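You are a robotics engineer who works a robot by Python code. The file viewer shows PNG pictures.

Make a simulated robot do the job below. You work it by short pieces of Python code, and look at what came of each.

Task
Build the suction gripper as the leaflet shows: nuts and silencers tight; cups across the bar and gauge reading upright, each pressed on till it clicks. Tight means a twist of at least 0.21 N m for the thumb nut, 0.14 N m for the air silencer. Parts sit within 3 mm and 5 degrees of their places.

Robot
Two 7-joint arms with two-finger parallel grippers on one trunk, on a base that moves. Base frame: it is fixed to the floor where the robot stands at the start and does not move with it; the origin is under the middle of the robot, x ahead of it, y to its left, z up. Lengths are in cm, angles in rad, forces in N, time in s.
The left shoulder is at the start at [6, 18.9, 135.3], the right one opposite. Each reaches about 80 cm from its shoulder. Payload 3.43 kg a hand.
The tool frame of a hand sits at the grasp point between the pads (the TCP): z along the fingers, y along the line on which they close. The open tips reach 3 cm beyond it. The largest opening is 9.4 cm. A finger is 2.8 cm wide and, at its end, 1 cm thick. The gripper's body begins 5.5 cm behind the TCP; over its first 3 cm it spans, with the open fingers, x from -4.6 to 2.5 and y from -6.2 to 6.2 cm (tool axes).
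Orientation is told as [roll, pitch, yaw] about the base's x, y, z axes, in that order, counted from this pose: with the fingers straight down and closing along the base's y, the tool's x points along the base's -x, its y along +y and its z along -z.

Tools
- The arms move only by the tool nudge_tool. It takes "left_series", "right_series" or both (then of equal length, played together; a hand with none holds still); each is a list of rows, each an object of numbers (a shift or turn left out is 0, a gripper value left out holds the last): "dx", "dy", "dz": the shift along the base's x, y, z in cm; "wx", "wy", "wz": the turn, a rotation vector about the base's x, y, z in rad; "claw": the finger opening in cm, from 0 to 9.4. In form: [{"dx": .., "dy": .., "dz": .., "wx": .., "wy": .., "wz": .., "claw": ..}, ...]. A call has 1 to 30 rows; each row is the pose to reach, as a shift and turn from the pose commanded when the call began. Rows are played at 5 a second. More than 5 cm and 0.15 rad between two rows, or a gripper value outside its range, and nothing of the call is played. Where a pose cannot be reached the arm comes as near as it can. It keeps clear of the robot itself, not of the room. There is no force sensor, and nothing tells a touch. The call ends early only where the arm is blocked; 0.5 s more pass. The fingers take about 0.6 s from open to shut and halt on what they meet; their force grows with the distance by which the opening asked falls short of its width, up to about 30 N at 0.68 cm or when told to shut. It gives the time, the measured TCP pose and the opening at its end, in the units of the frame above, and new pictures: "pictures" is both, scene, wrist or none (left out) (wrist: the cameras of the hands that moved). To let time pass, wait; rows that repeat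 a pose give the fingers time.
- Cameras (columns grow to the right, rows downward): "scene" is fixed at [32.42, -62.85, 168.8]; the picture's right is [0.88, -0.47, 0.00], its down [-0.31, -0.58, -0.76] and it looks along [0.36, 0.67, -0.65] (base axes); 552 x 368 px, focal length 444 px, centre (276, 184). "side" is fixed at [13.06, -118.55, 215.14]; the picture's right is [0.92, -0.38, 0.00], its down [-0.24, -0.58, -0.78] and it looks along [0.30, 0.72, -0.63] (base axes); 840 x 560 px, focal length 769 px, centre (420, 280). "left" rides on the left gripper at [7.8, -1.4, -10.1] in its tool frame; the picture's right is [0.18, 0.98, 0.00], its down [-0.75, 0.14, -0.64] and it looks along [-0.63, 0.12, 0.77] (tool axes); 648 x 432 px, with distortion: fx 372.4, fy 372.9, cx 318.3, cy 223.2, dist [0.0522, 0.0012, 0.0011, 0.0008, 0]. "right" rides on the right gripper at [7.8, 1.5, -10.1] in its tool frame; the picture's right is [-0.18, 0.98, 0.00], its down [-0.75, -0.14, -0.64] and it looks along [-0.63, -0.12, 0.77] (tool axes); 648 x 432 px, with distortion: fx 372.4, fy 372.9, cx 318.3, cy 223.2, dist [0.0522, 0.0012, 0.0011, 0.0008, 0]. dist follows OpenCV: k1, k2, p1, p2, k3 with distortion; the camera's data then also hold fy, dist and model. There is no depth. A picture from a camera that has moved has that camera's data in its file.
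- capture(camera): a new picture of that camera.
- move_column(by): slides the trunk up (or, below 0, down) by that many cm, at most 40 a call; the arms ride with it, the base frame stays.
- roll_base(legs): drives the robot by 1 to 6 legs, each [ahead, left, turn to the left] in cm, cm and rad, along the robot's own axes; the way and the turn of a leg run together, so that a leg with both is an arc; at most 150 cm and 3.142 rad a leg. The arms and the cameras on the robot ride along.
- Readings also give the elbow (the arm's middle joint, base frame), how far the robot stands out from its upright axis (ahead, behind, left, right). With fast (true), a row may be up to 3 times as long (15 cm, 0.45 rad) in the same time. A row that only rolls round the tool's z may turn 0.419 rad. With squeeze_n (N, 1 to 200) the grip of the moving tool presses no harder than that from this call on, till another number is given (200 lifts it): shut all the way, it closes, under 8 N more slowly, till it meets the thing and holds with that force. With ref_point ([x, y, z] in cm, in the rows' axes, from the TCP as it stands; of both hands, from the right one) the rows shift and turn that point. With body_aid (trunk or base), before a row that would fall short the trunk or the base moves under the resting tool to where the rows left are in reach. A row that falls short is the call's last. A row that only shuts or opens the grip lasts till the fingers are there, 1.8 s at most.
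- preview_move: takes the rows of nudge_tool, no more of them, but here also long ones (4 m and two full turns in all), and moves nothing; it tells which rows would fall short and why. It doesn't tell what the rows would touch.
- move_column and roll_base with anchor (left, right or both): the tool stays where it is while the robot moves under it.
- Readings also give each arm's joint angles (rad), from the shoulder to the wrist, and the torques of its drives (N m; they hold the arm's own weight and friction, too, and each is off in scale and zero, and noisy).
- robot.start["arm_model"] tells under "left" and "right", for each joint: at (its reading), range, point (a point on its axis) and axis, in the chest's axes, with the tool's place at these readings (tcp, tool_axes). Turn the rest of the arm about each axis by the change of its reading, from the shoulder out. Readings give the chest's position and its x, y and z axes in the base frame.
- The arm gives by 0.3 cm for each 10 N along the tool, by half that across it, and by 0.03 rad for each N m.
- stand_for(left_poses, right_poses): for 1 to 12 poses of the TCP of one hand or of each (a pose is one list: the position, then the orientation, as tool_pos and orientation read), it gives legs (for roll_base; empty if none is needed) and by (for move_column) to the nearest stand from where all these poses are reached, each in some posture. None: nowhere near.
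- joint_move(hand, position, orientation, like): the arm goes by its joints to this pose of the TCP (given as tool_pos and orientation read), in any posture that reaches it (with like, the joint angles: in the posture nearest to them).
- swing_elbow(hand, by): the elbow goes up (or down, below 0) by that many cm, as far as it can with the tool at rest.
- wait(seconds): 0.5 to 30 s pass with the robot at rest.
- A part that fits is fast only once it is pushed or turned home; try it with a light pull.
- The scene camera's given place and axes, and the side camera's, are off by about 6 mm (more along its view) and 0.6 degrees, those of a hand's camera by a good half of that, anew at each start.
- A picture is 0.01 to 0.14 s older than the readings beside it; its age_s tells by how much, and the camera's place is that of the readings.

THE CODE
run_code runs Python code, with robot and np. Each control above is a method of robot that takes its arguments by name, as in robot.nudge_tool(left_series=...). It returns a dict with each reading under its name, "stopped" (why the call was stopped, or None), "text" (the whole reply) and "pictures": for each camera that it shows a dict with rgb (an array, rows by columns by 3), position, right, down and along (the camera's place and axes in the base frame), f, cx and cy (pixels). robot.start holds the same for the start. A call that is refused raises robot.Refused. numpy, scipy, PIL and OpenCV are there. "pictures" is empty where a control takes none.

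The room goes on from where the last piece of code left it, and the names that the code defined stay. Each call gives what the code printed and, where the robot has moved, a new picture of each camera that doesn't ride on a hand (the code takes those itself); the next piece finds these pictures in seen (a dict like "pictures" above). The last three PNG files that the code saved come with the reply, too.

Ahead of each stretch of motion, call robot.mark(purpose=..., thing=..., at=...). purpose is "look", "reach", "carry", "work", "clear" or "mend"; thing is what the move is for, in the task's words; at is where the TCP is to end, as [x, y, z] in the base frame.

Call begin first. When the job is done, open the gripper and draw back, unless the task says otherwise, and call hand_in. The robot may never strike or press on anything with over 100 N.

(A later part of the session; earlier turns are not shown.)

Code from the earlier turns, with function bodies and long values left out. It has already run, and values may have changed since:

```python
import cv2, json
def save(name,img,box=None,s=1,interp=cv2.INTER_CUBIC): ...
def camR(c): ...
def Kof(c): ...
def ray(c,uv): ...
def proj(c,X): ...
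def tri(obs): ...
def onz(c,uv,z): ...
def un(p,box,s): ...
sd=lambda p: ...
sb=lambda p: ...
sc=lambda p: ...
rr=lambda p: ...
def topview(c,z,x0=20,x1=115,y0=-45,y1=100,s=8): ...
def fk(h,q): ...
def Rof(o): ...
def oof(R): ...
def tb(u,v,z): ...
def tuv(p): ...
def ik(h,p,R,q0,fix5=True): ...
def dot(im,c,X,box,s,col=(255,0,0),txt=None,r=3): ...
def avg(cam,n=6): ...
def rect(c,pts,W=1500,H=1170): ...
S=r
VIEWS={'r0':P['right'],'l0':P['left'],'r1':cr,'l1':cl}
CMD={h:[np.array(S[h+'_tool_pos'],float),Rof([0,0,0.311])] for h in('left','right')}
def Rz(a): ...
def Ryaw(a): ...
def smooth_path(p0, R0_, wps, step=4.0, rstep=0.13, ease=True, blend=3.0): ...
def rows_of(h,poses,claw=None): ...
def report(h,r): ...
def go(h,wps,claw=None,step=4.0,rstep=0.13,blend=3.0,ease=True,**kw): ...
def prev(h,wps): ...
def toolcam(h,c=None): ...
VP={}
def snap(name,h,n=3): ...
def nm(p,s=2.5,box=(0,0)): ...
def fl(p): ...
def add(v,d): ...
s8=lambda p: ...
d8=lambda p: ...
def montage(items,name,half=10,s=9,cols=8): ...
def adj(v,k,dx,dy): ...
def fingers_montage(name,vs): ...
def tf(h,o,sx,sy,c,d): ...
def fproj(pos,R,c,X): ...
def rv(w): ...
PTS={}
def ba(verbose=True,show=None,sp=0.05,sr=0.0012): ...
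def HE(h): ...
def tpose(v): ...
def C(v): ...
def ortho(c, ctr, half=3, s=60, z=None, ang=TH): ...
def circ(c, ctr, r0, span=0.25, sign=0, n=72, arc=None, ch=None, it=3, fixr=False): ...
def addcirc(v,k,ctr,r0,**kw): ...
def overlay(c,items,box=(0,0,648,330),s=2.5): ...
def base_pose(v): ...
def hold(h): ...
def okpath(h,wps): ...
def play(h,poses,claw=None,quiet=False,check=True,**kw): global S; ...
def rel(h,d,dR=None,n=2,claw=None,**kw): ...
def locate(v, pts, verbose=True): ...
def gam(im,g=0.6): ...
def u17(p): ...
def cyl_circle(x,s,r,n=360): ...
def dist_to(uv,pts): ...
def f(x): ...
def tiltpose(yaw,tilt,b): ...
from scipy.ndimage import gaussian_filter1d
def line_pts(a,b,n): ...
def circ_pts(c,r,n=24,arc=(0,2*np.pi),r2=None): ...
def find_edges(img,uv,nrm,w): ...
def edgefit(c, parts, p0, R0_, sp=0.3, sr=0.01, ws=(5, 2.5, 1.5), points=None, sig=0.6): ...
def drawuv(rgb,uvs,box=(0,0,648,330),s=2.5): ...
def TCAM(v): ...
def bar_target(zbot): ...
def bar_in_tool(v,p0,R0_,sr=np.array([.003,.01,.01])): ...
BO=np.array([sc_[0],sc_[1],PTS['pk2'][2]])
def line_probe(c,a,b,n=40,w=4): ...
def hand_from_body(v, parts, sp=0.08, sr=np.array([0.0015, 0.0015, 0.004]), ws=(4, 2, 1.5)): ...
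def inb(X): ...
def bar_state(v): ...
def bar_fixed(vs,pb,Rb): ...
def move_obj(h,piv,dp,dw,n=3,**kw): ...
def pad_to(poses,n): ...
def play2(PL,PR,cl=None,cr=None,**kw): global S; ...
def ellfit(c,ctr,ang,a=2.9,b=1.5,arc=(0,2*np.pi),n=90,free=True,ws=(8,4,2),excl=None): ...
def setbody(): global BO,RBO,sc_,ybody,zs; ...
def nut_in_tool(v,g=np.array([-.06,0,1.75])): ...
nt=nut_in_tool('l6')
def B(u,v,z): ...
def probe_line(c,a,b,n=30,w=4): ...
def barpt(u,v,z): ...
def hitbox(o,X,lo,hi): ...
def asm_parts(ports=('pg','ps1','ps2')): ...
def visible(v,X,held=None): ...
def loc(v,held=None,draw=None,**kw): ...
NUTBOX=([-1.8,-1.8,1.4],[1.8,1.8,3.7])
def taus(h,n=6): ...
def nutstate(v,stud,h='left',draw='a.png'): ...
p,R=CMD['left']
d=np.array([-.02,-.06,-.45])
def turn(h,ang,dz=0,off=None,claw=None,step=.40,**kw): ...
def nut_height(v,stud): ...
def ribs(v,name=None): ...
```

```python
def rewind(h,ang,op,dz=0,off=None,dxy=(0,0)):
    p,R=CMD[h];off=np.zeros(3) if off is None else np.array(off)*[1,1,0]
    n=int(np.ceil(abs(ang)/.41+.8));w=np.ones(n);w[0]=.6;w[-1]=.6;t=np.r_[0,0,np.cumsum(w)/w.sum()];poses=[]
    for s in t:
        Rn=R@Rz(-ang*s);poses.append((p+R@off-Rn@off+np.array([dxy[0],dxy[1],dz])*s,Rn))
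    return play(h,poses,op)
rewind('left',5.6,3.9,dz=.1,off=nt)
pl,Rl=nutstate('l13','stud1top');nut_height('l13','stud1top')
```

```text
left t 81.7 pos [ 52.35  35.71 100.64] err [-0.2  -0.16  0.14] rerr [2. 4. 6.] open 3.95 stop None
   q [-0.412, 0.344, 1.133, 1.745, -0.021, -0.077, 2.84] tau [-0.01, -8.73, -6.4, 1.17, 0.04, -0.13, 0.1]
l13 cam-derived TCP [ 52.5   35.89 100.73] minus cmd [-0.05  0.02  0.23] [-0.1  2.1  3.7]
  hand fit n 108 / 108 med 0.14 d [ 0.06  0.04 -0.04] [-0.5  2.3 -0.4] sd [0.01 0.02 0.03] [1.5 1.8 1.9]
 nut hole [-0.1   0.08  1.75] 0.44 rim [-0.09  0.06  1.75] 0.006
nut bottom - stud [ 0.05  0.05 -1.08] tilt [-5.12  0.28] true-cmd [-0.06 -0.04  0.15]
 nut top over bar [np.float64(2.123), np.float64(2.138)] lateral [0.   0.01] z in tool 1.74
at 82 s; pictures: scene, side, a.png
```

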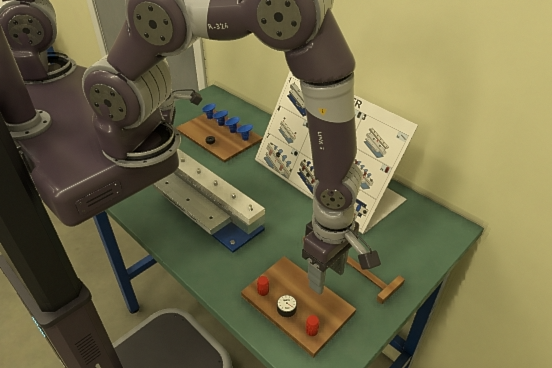

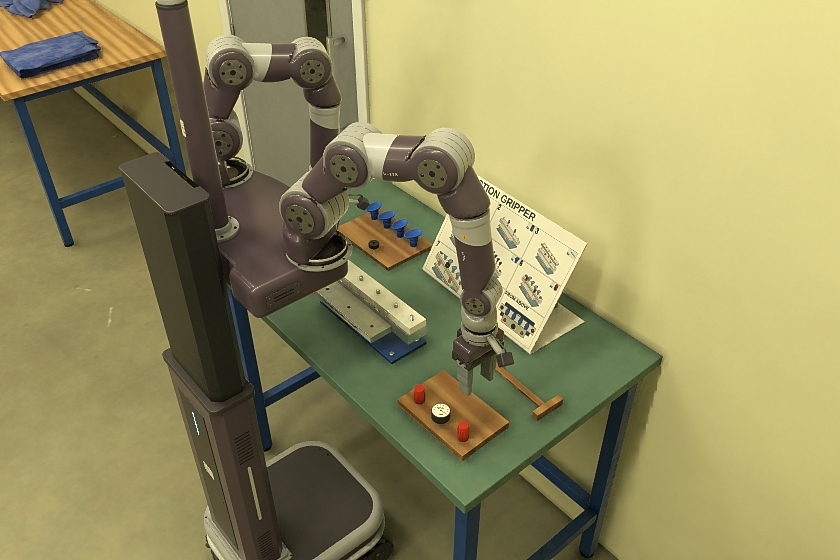

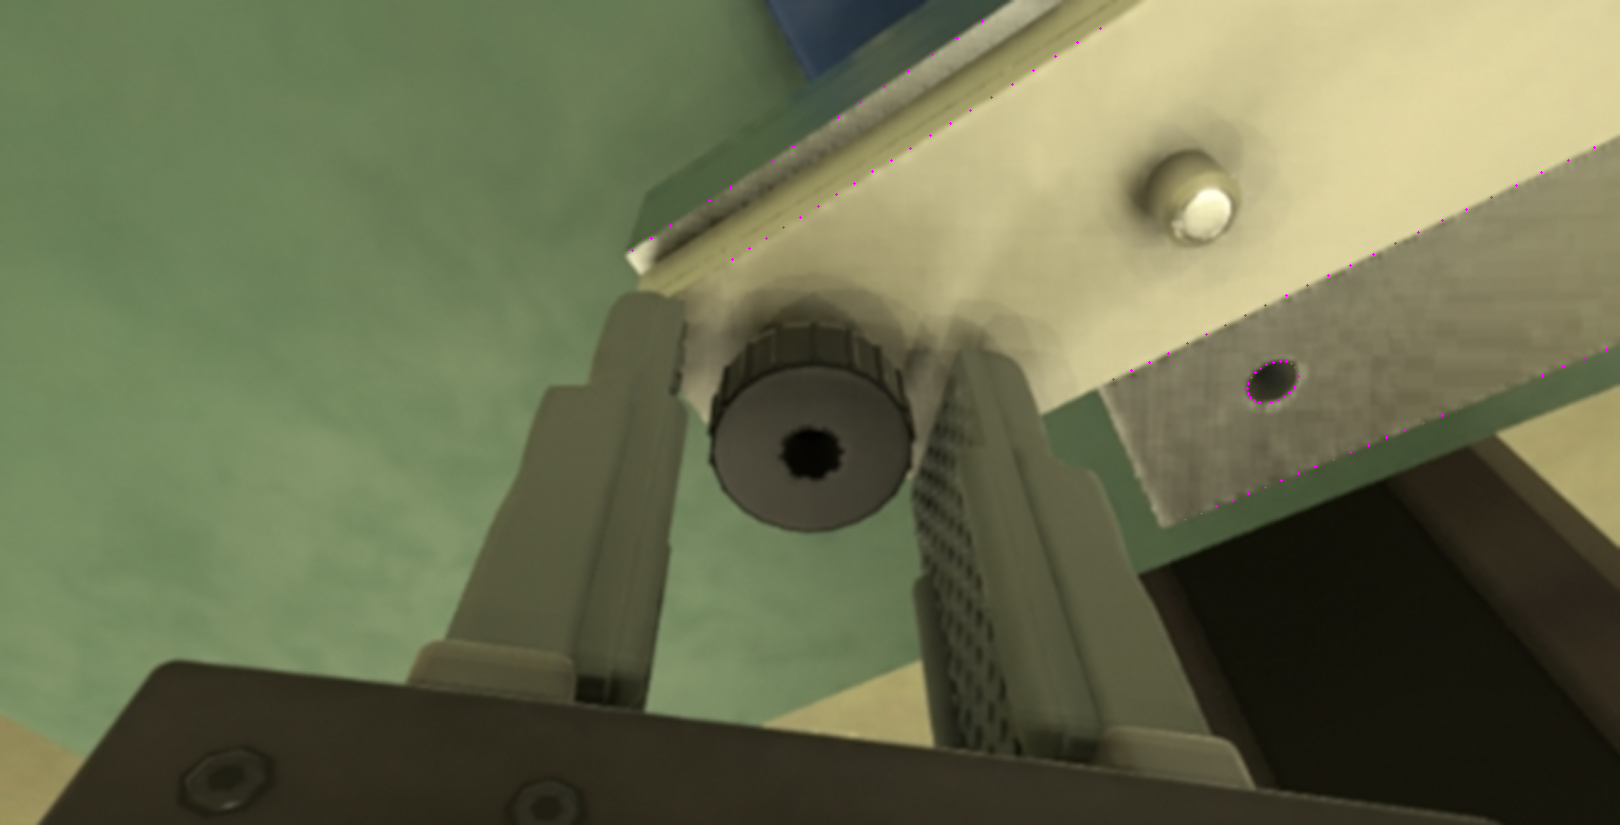

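```python
p,R=CMD['left'];d=np.array([-.04,-.04,0])
play('left',[(p+d,R)]*3,claw=0,squeeze_n=14)
snap('l14','left');VP['l14']['cmd']=None
turn('left',-5.6,dz=-.15,off=nt)
pl,Rl=nutstate('l15','stud1top');nut_height('l15','stud1top')
save('b.png',np.vstack([ribs(v) for v in('l12','l13','l14','l15')]),s=2)
```

```text
left t 83.5 pos [ 52.33  35.8  100.78] err [-0.18 -0.03  0.28] rerr [1. 6. 5.] open 2.87 stop None
   q [-0.415, 0.342, 1.136, 1.745, -0.016, -0.08, 2.836] tau [0.26, -8.92, -6.52, 0.65, 0.09, -0.2, 0.09]
l14 cam-derived TCP [ 52.34  35.75 100.62] minus cmd [-0.17 -0.08  0.12] [-2.5  3.2  3.5]
left t 86.9 pos [ 52.28  35.74 100.68] err [-0.23 -0.12  0.33] rerr [-5.  4. -1.] open 2.87 stop None
   q [-0.407, 0.372, 1.103, 1.766, -0.061, -0.098, -2.731] tau [0.77, -9.36, -6.18, 0.38, -0.13, -0.2, 0.32]
l15 cam-derived TCP [ 52.32  35.86 100.55] minus cmd [-0.19  0.    0.2 ] [-4.4  4.  -2.7]
  hand fit n 172 / 172 med 0.15 d [ 0.05 -0.   -0.14] [-0.8  0.3  2. ] sd [0.01 0.02 0.03] [1.4 1.2 0.8]
 nut hole [-0.06  0.02  1.75] 0.412 rim [ 0.01 -0.01  1.75] 0.009
nut bottom - stud [-0.08 -0.04 -1.25] tilt [-4.24 -5.6 ] true-cmd [-0.16 -0.06  0.13]
 nut top over bar [np.float64(1.979), np.float64(2.083)] lateral [-0.    0.01] z in tool 1.71
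at 87 s; pictures: scene, side, a.png, b.png
```

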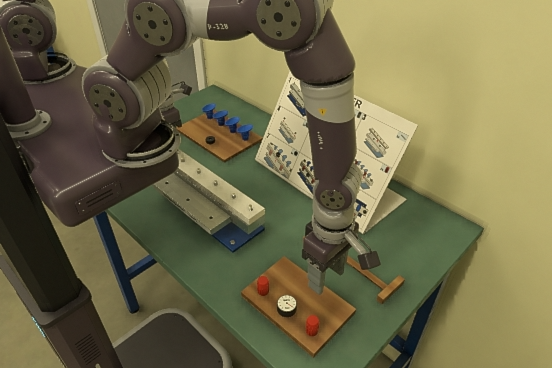

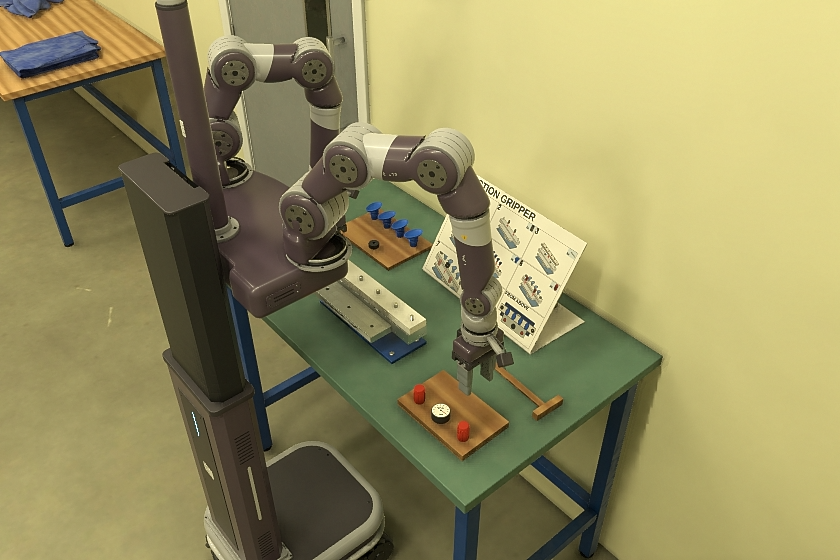

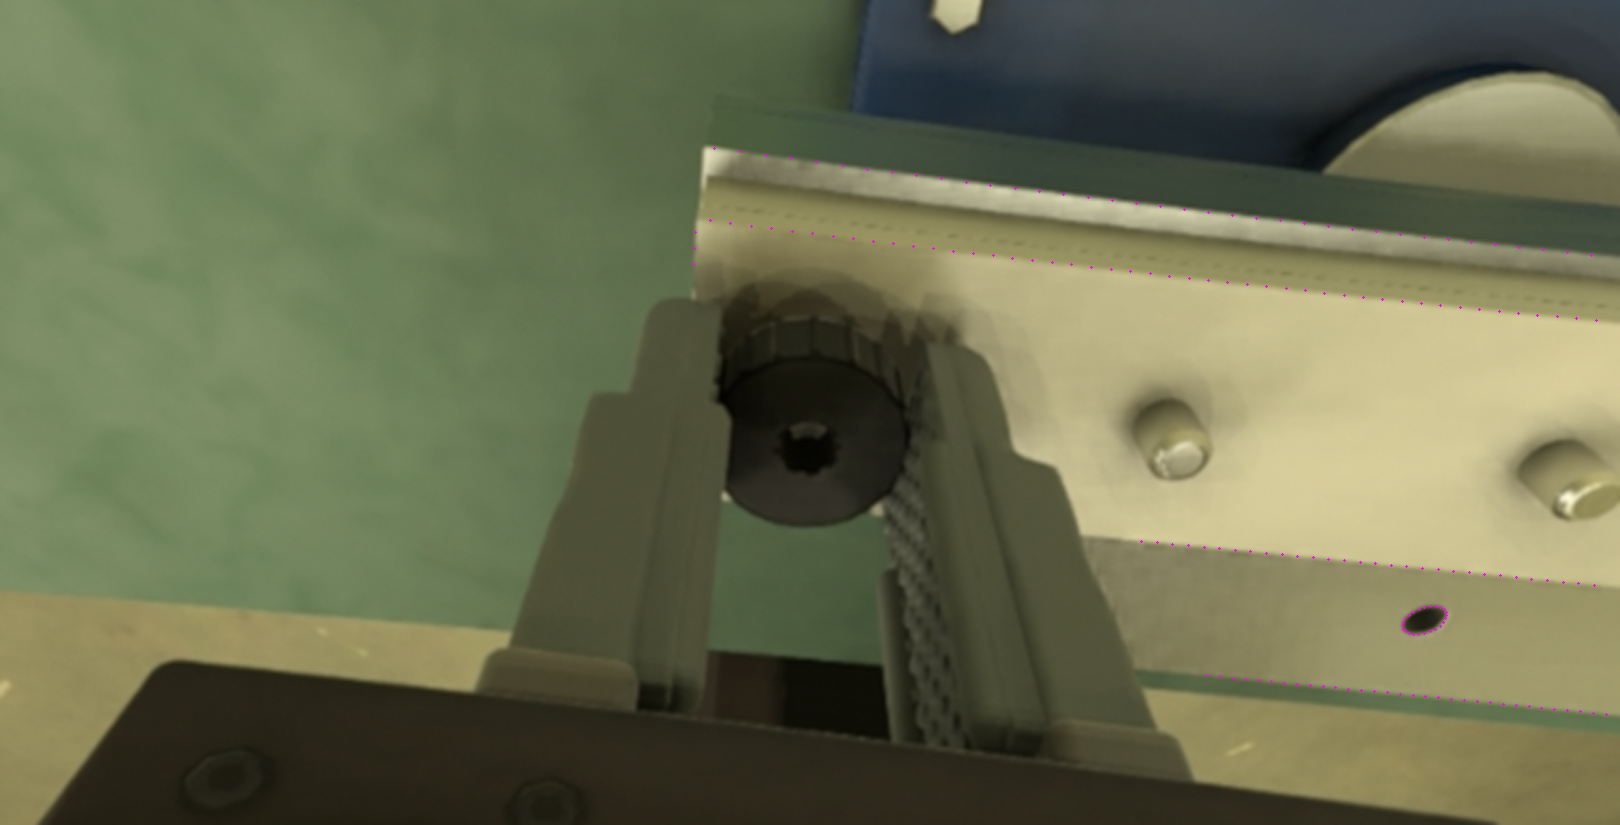

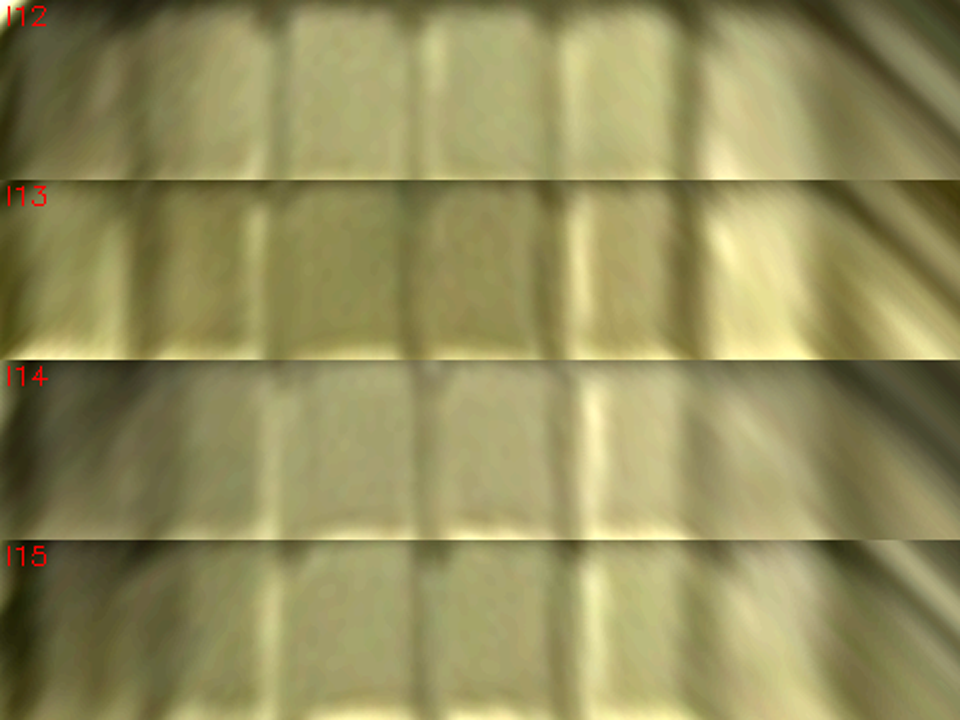

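```python
def ribphase(v):
    t=TCAM(v);X,r_,e=circ(t,np.array([-.05,0,1.75]),1.5,span=.25,sign=1,arc=(np.pi-1.1,np.pi+1.1),fixr=True)
    th=np.linspace(-.87,.87,350);zz=np.linspace(.15,.85,30);A_,Z_=np.meshgrid(th,zz)
    Y=X+np.stack([1.5*np.cos(A_),1.5*np.sin(A_),Z_],-1).reshape(-1,3);uv=fproj(t['position'],camR(t),t,Y).reshape(30,350,2).astype(np.float32)
    g=cv2.remap(t['rgb'].astype(np.float32),uv[...,0],uv[...,1],cv2.INTER_CUBIC).mean((0,2));g=g-gaussian_filter1d(g,14);g=g*g
    return np.angle((g*np.hanning(350)*np.exp(-1j*18*th)).sum())/18
print([round(ribphase(v),3) for v in('l9','l10','l11','l12','l13','l14','l15')])
rewind('left',5.6,3.9,off=nt)
play('left',[hold('left')],claw=0,squeeze_n=12)
snap('l16','left');VP['l16']['cmd']=None;ph0=ribphase('l16');print('phase',ph0)
vs=['l16']
for i in range(4):
    turn('left',-1.4,dz=-.037,off=nt);v=f'l17_{i}';snap(v,'left');VP[v]['cmd']=None;vs.append(v)
    ph=ribphase(v);dph=(ph-ph0+np.pi/18)%(np.pi/9)-np.pi/18;print('  slip',round(dph,3))
    if abs(dph)>.035 or S['left_joint torques'][6]<-.08: break
pl,Rl=loc(v,NUTBOX,'a.png',sp=.12);nut_height(v,'stud1top')
save('b.png',np.vstack([ribs(v) for v in vs]),s=2)
```

```text
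[np.float64(0.091), np.float64(0.087), np.float64(0.167), np.float64(0.166), np.float64(0.144), np.float64(0.108), np.float64(0.118)]
left t 90.7 pos [ 52.45  35.65 100.55] err [-0.06 -0.18  0.2 ] rerr [-2.  2.  6.] open 3.89 stop None
   q [-0.414, 0.379, 1.101, 1.766, -0.037, -0.103, 2.857] tau [0.49, -8.91, -6.47, 0.63, 0.1, -0.07, 0.09]
left t 91.6 pos [ 52.41  35.7  100.46] err [-0.1  -0.13  0.11] rerr [-2.  1. -1.] open 2.87 stop None
   q [-0.412, 0.346, 1.154, 1.73, -0.054, -0.087, 2.869] tau [0.51, -9.21, -6.82, 0.43, 0.04, -0.21, 0.05]
l16 cam-derived TCP [ 52.23  35.86 100.45] minus cmd [-0.28  0.03  0.1 ] [-4.4  2.   0.1]
phase 0.10863920475689923
left t 93.3 pos [ 52.45  35.69 100.43] err [-0.01 -0.12  0.12] rerr [ 2.  5. -5.] open 2.82 stop None
   q [-0.421, 0.363, 1.131, 1.738, 0.024, -0.089, 1.395] tau [-1.28, -9.94, -7.32, 0.72, -0.06, -0.14, 0.03]
l17_0 cam-derived TCP [ 52.29  35.83 100.36] minus cmd [-0.17  0.02  0.05] [ 4.   3.2 -3.5]
  slip 0.005
left t 94.6 pos [ 52.46  35.66 100.41] err [ 0.03 -0.19  0.13] rerr [ 7. -2.  0.] open 2.82 stop None
   q [-0.424, 0.393, 1.093, 1.768, 0.054, -0.113, -0.026] tau [-1.04, -9.22, -6.86, 0.96, -0.19, -0.22, 0.21]
l17_1 cam-derived TCP [ 52.39  35.79 100.46] minus cmd [-0.04 -0.06  0.19] [ 6.5 -2.2  0. ]
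  slip -0.002
left t 95.9 pos [ 52.45  35.72 100.36] err [-0.02 -0.16  0.12] rerr [-1. -1.  0.] open 2.84 stop None
   q [-0.415, 0.389, 1.1, 1.766, -0.01, -0.115, -1.372] tau [0.51, -9.51, -6.08, 1.63, 0.0, 0.25, 0.06]
l17_2 cam-derived TCP [ 52.4   35.69 100.28] minus cmd [-0.07 -0.19  0.05] [-0.1 -2.1  0.7]
  slip -0.0
left t 97.4 pos [ 52.43  35.74 100.33] err [-0.08 -0.12  0.13] rerr [ 0.  3. -2.] open 2.84 stop None
   q [-0.415, 0.361, 1.119, 1.756, -0.009, -0.091, -2.775] tau [-0.19, -8.49, -5.84, 0.61, 0.03, -0.28, 0.1]
l17_3 cam-derived TCP [ 52.26  35.75 100.39] minus cmd [-0.25 -0.1   0.19] [ 1.1  1.5 -3.7]
  slip -0.013
  hand fit n 170 / 170 med 0.18 d [-0.02  0.03 -0.11] [-1.3  0.8 -0.5] sd [0.01 0.02 0.03] [1.6 1.3 0.8]
 nut top over bar [np.float64(1.901), np.float64(1.814)] lateral [-0.  0.] z in tool 1.56
at 97 s; pictures: scene, side, a.png, b.png
```

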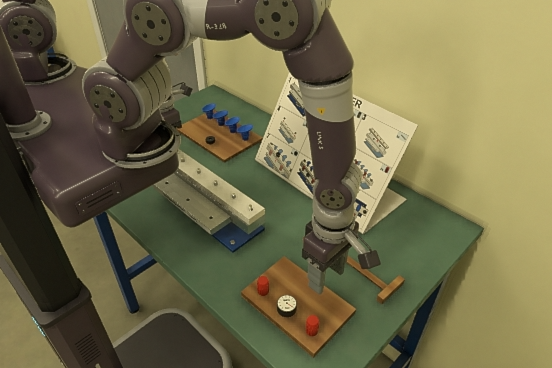

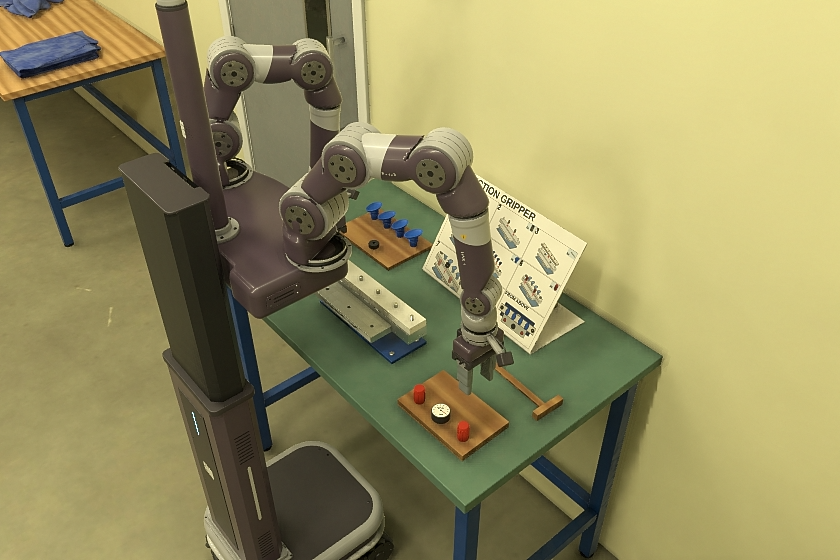

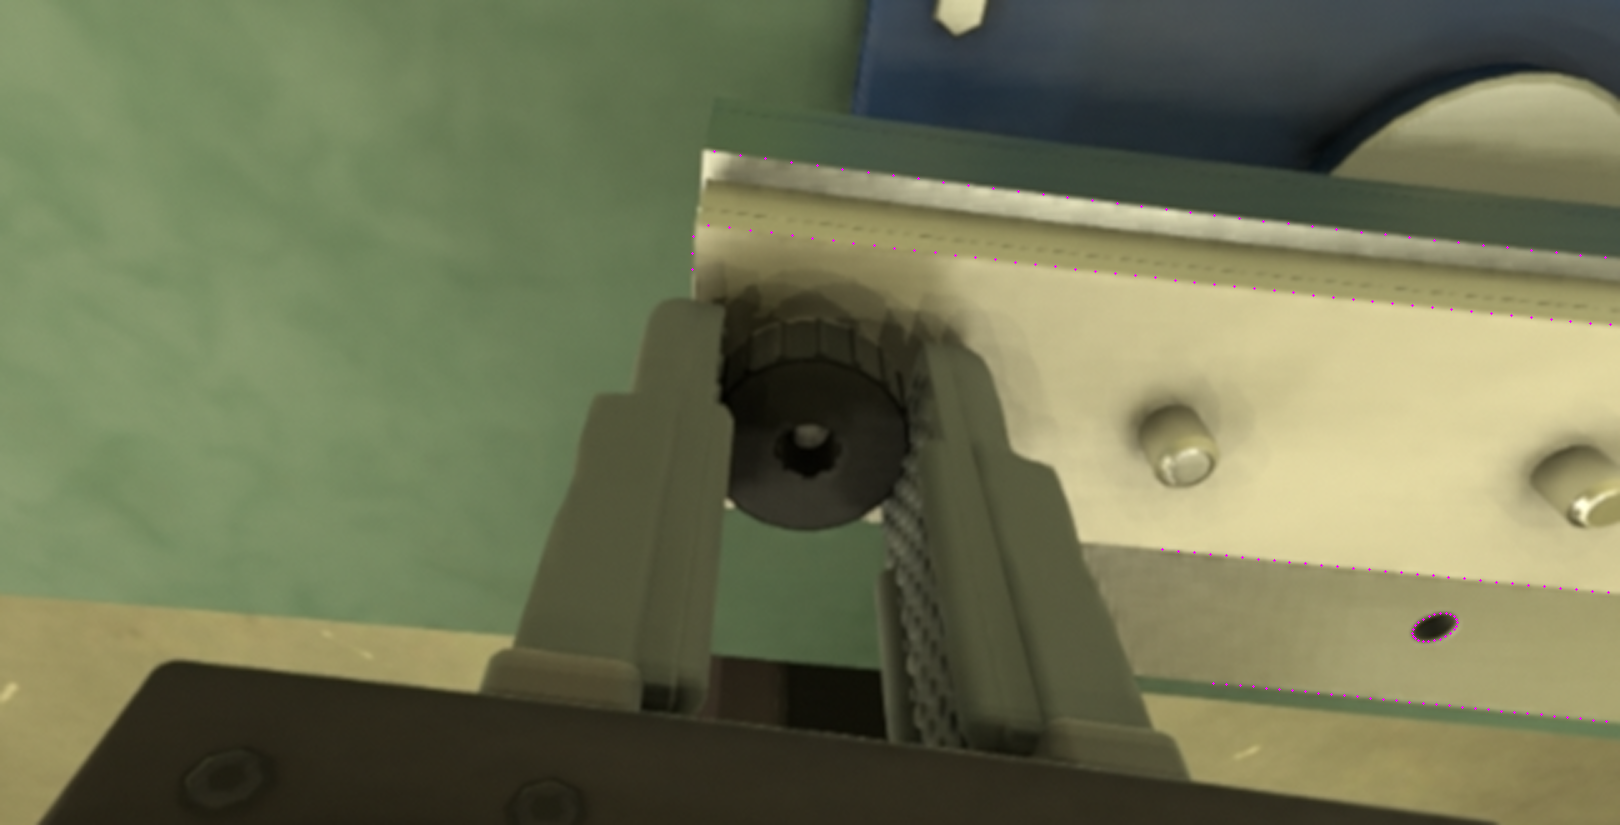

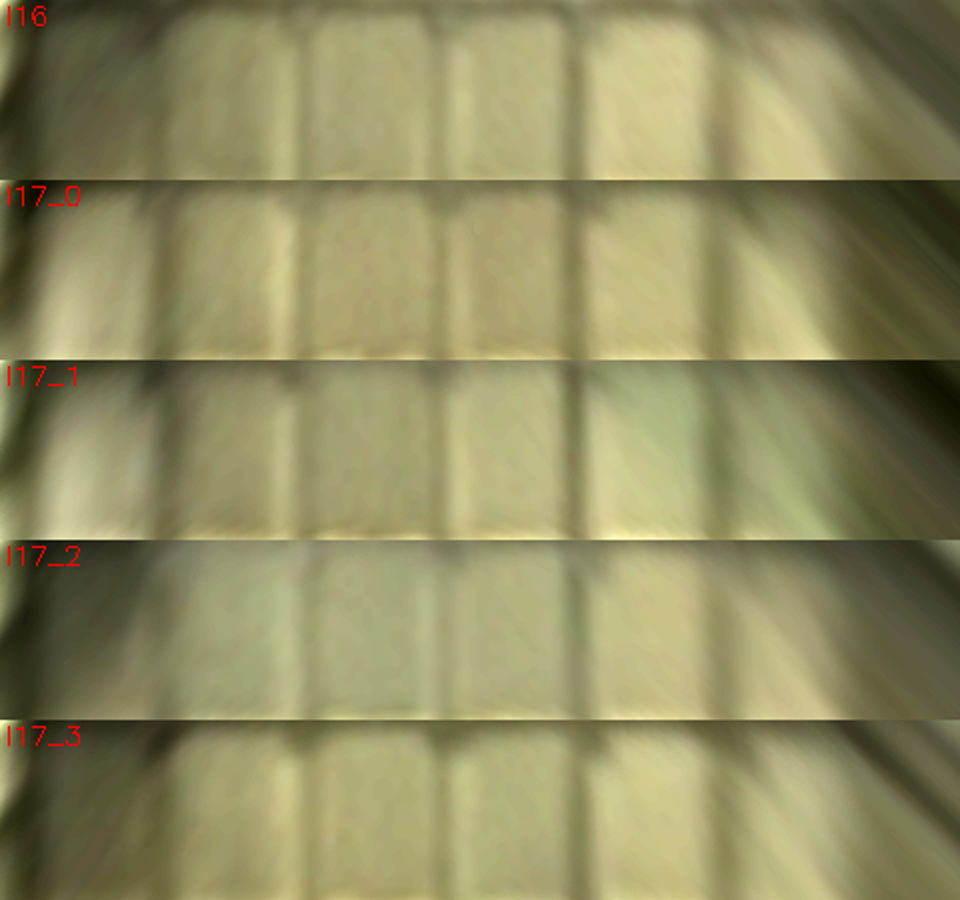

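```python
rewind('left',5.6,3.9,off=nt,dz=.05)
play('left',[hold('left')],claw=0,squeeze_n=12)
snap('l18','left');VP['l18']['cmd']=None;ph0=ribphase('l18');print('phase',ph0)
vs=['l18']
for i in range(4):
    turn('left',-1.22,dz=-.025,off=nt);v=f'l19_{i}';snap(v,'left');VP[v]['cmd']=None;vs.append(v)
    ph=ribphase(v);dph=(ph-ph0+np.pi/18)%(np.pi/9)-np.pi/18;print('  slip',round(dph,3))
    if abs(dph)>.04 or S['left_joint torques'][6]<-.06: break
pl,Rl=loc(v,NUTBOX,'a.png',sp=.12);nut_height(v,'stud1top')
save('b.png',np.vstack([ribs(v) for v in vs]),s=2)
```

```text
left t 101.5 pos [ 52.43  35.67 100.39] err [-0.08 -0.16  0.14] rerr [3. 3. 3.] open 3.92 stop None
   q [-0.421, 0.265, 1.262, 1.651, 0.03, -0.035, 2.796] tau [-0.18, -8.04, -6.8, 0.54, 0.08, -0.22, 0.1]
left t 102.4 pos [ 52.46  35.73 100.35] err [-0.05 -0.1   0.1 ] rerr [ 0. -1.  2.] open 2.74 stop None
   q [-0.419, 0.269, 1.26, 1.653, 0.038, -0.042, 2.786] tau [-0.16, -9.11, -6.0, 0.56, -0.08, -0.13, 0.13]
l18 cam-derived TCP [ 52.32  35.77 100.35] minus cmd [-0.19 -0.06  0.1 ] [ 1.3 -1.6  2. ]
phase 0.023828369049824053
left t 103.6 pos [ 52.44  35.73 100.32] err [-0.03 -0.08  0.09] rerr [ 3. -3. -0.] open 2.73 stop None
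   q [-0.419, 0.365, 1.147, 1.728, 0.023, -0.101, 1.58] tau [-0.64, -9.97, -7.13, 0.56, -0.15, -0.36, 0.12]
l19_0 cam-derived TCP [ 52.38  35.67 100.24] minus cmd [-0.09 -0.14  0.01] [ 1.6 -3.8 -0.4]
  slip 0.011
left t 104.8 pos [ 52.34  35.64 100.33] err [-0.09 -0.19  0.13] rerr [ 3. -3. -3.] open 2.73 stop None
   q [-0.421, 0.375, 1.114, 1.761, 0.019, -0.113, 0.363] tau [-0.18, -8.33, -5.67, 2.04, -0.05, 0.32, 0.06]
l19_1 cam-derived TCP [ 52.35  35.83 100.24] minus cmd [-0.08  0.    0.04] [ 1.  -3.5 -3.1]
  slip 0.002
left t 106.0 pos [ 52.35  35.67 100.31] err [-0.1  -0.21  0.13] rerr [-2. -2.  2.] open 2.73 stop None
   q [-0.41, 0.379, 1.11, 1.763, -0.031, -0.115, -0.815] tau [0.33, -8.58, -4.63, 2.07, 0.08, 0.29, 0.14]
l19_2 cam-derived TCP [ 52.45  35.75 100.29] minus cmd [-0.   -0.12  0.12] [-3.1 -2.8  1.9]
  slip -0.0
left t 107.2 pos [ 52.38  35.67 100.28] err [-0.11 -0.21  0.13] rerr [-4.  1. -1.] open 2.73 stop None
   q [-0.412, 0.354, 1.162, 1.712, -0.037, -0.087, -2.03] tau [-0.29, -9.07, -5.53, 1.15, 0.02, -0.08, 0.1]
l19_3 cam-derived TCP [ 52.35  35.88 100.24] minus cmd [-0.15  0.    0.09] [-1.2 -0.2 -1.8]
  slip -0.005
  hand fit n 110 / 110 med 0.17 d [ 0.    0.08 -0.07] [-6.2  0.6 -0.1] sd [0.01 0.02 0.04] [3.  1.5 0.8]
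 nut top over bar [np.float64(1.702), np.float64(1.816)] lateral [-0.03  0.01] z in tool 1.7
at 107 s; pictures: scene, side, a.png, b.png
```

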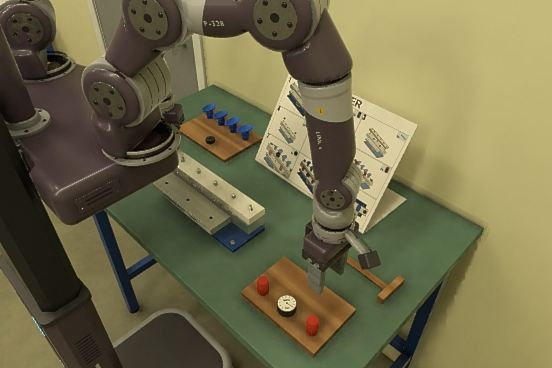

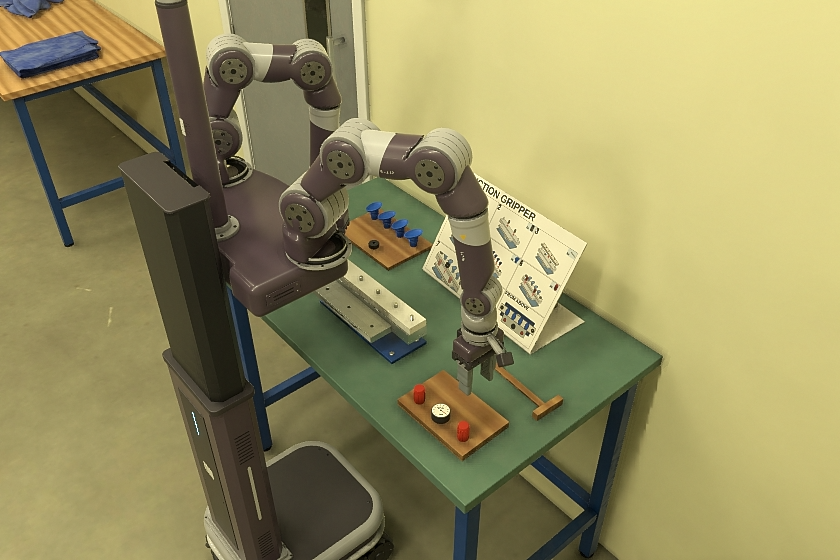

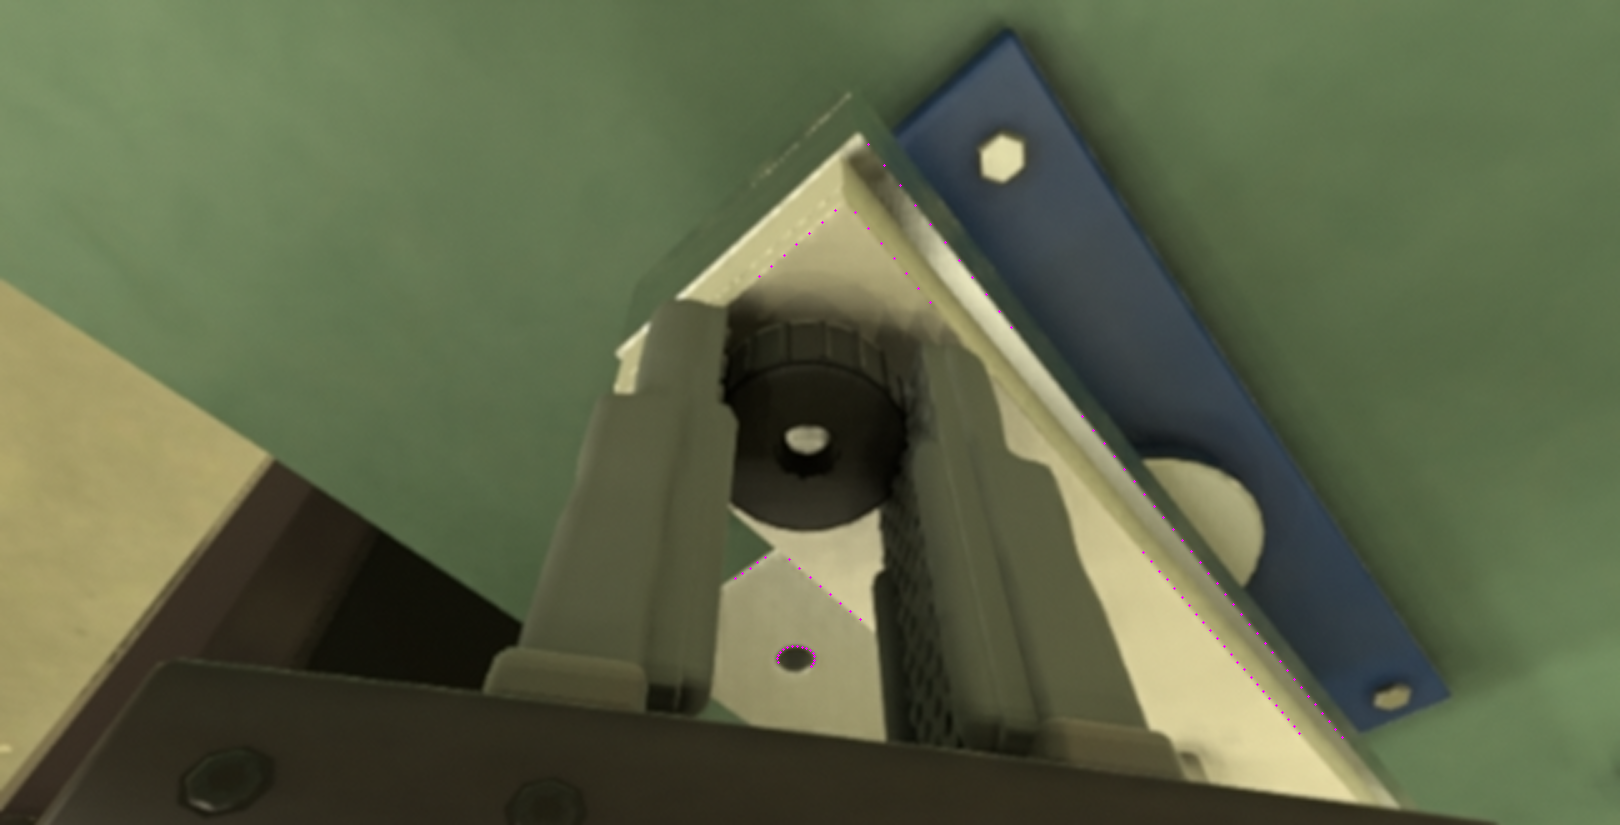

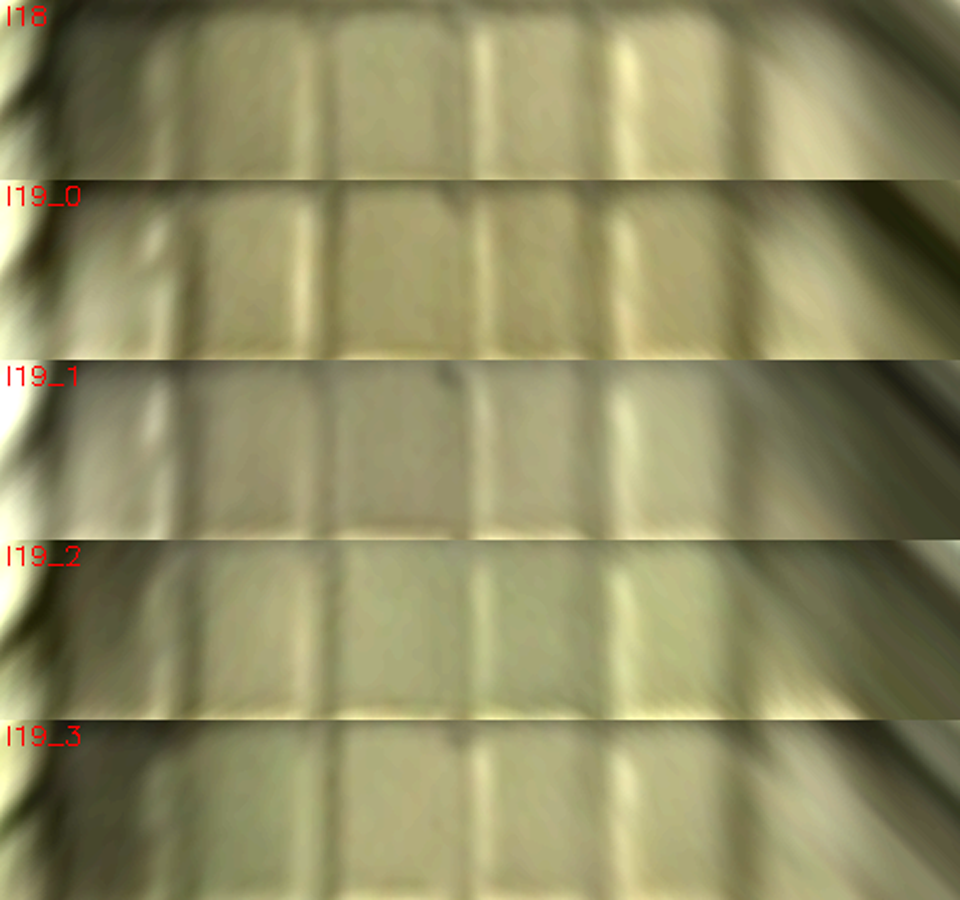

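```python
c=dict(C('r18'));c['rgb']=gam(c['rgb'],.7);n2=PTS['nut2']
im=overlay(c,[(n2,1.5,(255,0,255)),(n2-[0,0,1.2],1.5,(255,0,0)),(n2-[0,0,1.5],1.0,(0,255,255)),(n2-[0,0,1.8],1.0,(255,255,0))],(150,175,200,215),18)
im0=overlay(c,[],(150,175,200,215),18)
save('a.png',np.hstack([im0[::-1,::-1],im[::-1,::-1]]))
print(PTS['nut2'],PTS['trL_nr'])
# stud tip depth in the bore
for v in('l15','l17_3','l19_3'): pass
save('b.png',np.hstack([gam(VIEWS[v]['rgb'][160:200,303:343]) for v in('l12','l15','l17_3','l19_3')]),s=10)
```

```text
[68.21 48.83 87.9 ] [68.65 38.8  86.08]
at 107 s; pictures: a.png, b.png
```

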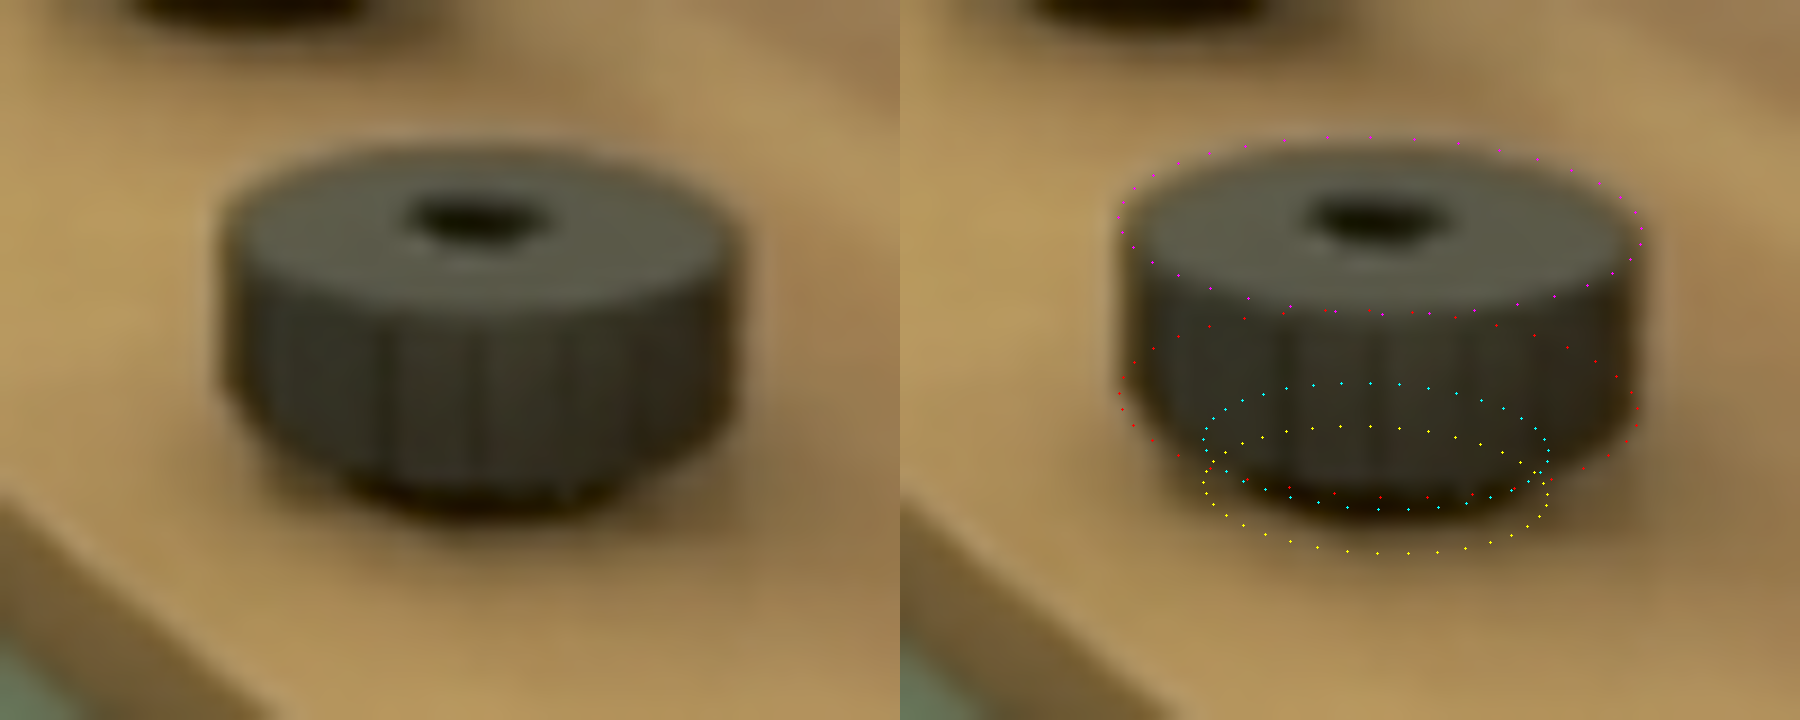

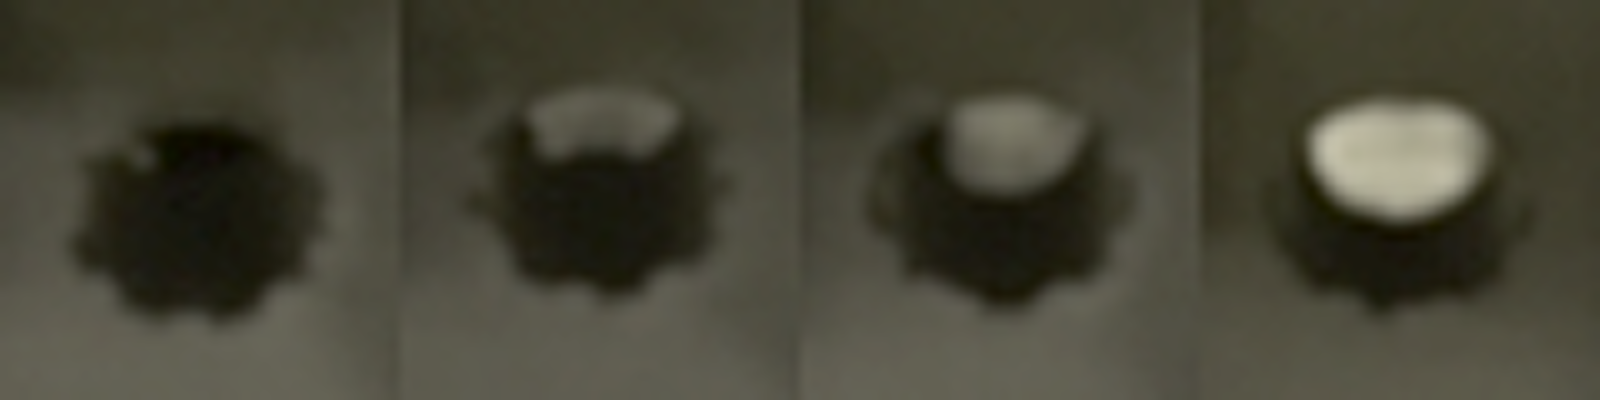

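```python
def pieces(h,n,ang,dz,tag,off,lim=-.06):
    v0=tag+'s';snap(v0,h);VP[v0]['cmd']=None;ph0=ribphase(v0);vs=[v0];stop=False
    for i in range(n):
        turn(h,ang,dz=dz,off=off);v=f'{tag}_{i}';snap(v,h);VP[v]['cmd']=None;vs.append(v)
        ph=ribphase(v);dph=(ph-ph0+np.pi/18)%(np.pi/9)-np.pi/18;print('  slip',round(dph,3))
        if abs(dph)>.04 or S[h+'_joint torques'][6]<lim: stop=True;break
    save('b.png',np.vstack([ribs(v) for v in vs]),s=2)
    return v,stop
v,stop=pieces('left',1,-.85,-.015,'l20',nt)
if not stop:
    rewind('left',5.73,3.9,off=nt,dz=.05)
    play('left',[hold('left')],claw=0,squeeze_n=12)
    v,stop=pieces('left',5,-1.14,-.025,'l21',nt)
pl,Rl=loc(v,NUTBOX,'a.png',sp=.12);nut_height(v,'stud1top');print(stop)
```

```text
l20s cam-derived TCP [ 52.35  35.88 100.24] minus cmd [-0.15  0.    0.09] [-1.2 -0.2 -1.8]
left t 108.1 pos [ 52.39  35.84 100.29] err [-0.12 -0.01  0.15] rerr [ 1.  5. -0.] open 2.73 stop None
   q [-0.415, 0.344, 1.18, 1.698, 0.003, -0.077, -2.916] tau [-0.05, -8.97, -6.64, 0.54, 0.07, -0.3, 0.05]
l20_0 cam-derived TCP [ 52.37  35.79 100.24] minus cmd [-0.14 -0.07  0.1 ] [ 1.5  4.7 -2.1]
  slip 0.007
left t 112.4 pos [ 52.46  35.69 100.25] err [-0.05 -0.14  0.06] rerr [ 1.  4. -3.] open 3.91 stop None
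   q [-0.415, 0.216, 1.36, 1.567, 1.222, 0.0, 1.593] tau [0.88, -8.72, -6.18, 0.75, -0.06, -0.14, 0.07]
left t 113.4 pos [ 52.42  35.74 100.26] err [-0.09 -0.09  0.07] rerr [-0.  4.  2.] open 2.91 stop None
   q [-0.415, 0.222, 1.351, 1.571, 1.225, 0.0, 1.595] tau [-0.16, -8.47, -6.44, 0.77, 0.08, -0.21, 0.18]
l21s cam-derived TCP [ 52.43  35.84 100.31] minus cmd [-0.08  0.01  0.12] [2.4 5.4 1.7]
left t 114.6 pos [ 52.43  35.81 100.2 ] err [-0.04  0.    0.04] rerr [-1. -0. -2.] open 2.88 stop None
   q [-0.415, 0.197, 1.384, 1.557, 0.661, 0.002, 1.014] tau [0.78, -8.07, -6.53, 1.11, -0.04, 0.2, 0.04]
l21_0 cam-derived TCP [ 52.22  35.9  100.24] minus cmd [-0.25  0.09  0.08] [ 0.8 -2.4 -2.6]
  slip 0.017
left t 115.7 pos [ 52.41  35.82 100.18] err [-0.03 -0.01  0.04] rerr [-0. -4. -5.] open 2.88 stop None
   q [-0.419, 0.194, 1.389, 1.555, 0.101, -0.002, 0.435] tau [-0.19, -7.31, -5.39, 1.27, -0.07, 0.3, 0.11]
l21_1 cam-derived TCP [ 52.43  35.8  100.21] minus cmd [-0.01 -0.02  0.07] [ 1.5 -5.1 -4.3]
  slip 0.009
left t 117.1 pos [ 52.2   35.79 100.28] err [-0.24 -0.08  0.17] rerr [-1. -1. -2.] open 2.91 stop None
   q [-0.415, 0.211, 1.389, 1.543, -0.188, -0.003, -0.414] tau [-0.79, -9.0, -6.44, 0.42, -0.05, -0.33, -0.08]
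l21_2 cam-derived TCP [ 52.2   35.81 100.22] minus cmd [-0.24 -0.06  0.11] [-0.6 -1.4 -1.8]
  slip -0.163
  hand fit n 117 / 117 med 0.16 d [ 0.08  0.1  -0.19] [-7.8 -0.3  2.9] sd [0.02 0.02 0.03] [2.8 1.4 1. ]
 nut top over bar [np.float64(1.607), np.float64(1.546)] lateral [0.01 0.01] z in tool 1.67
True
at 117 s; pictures: scene, side, b.png, a.png
```

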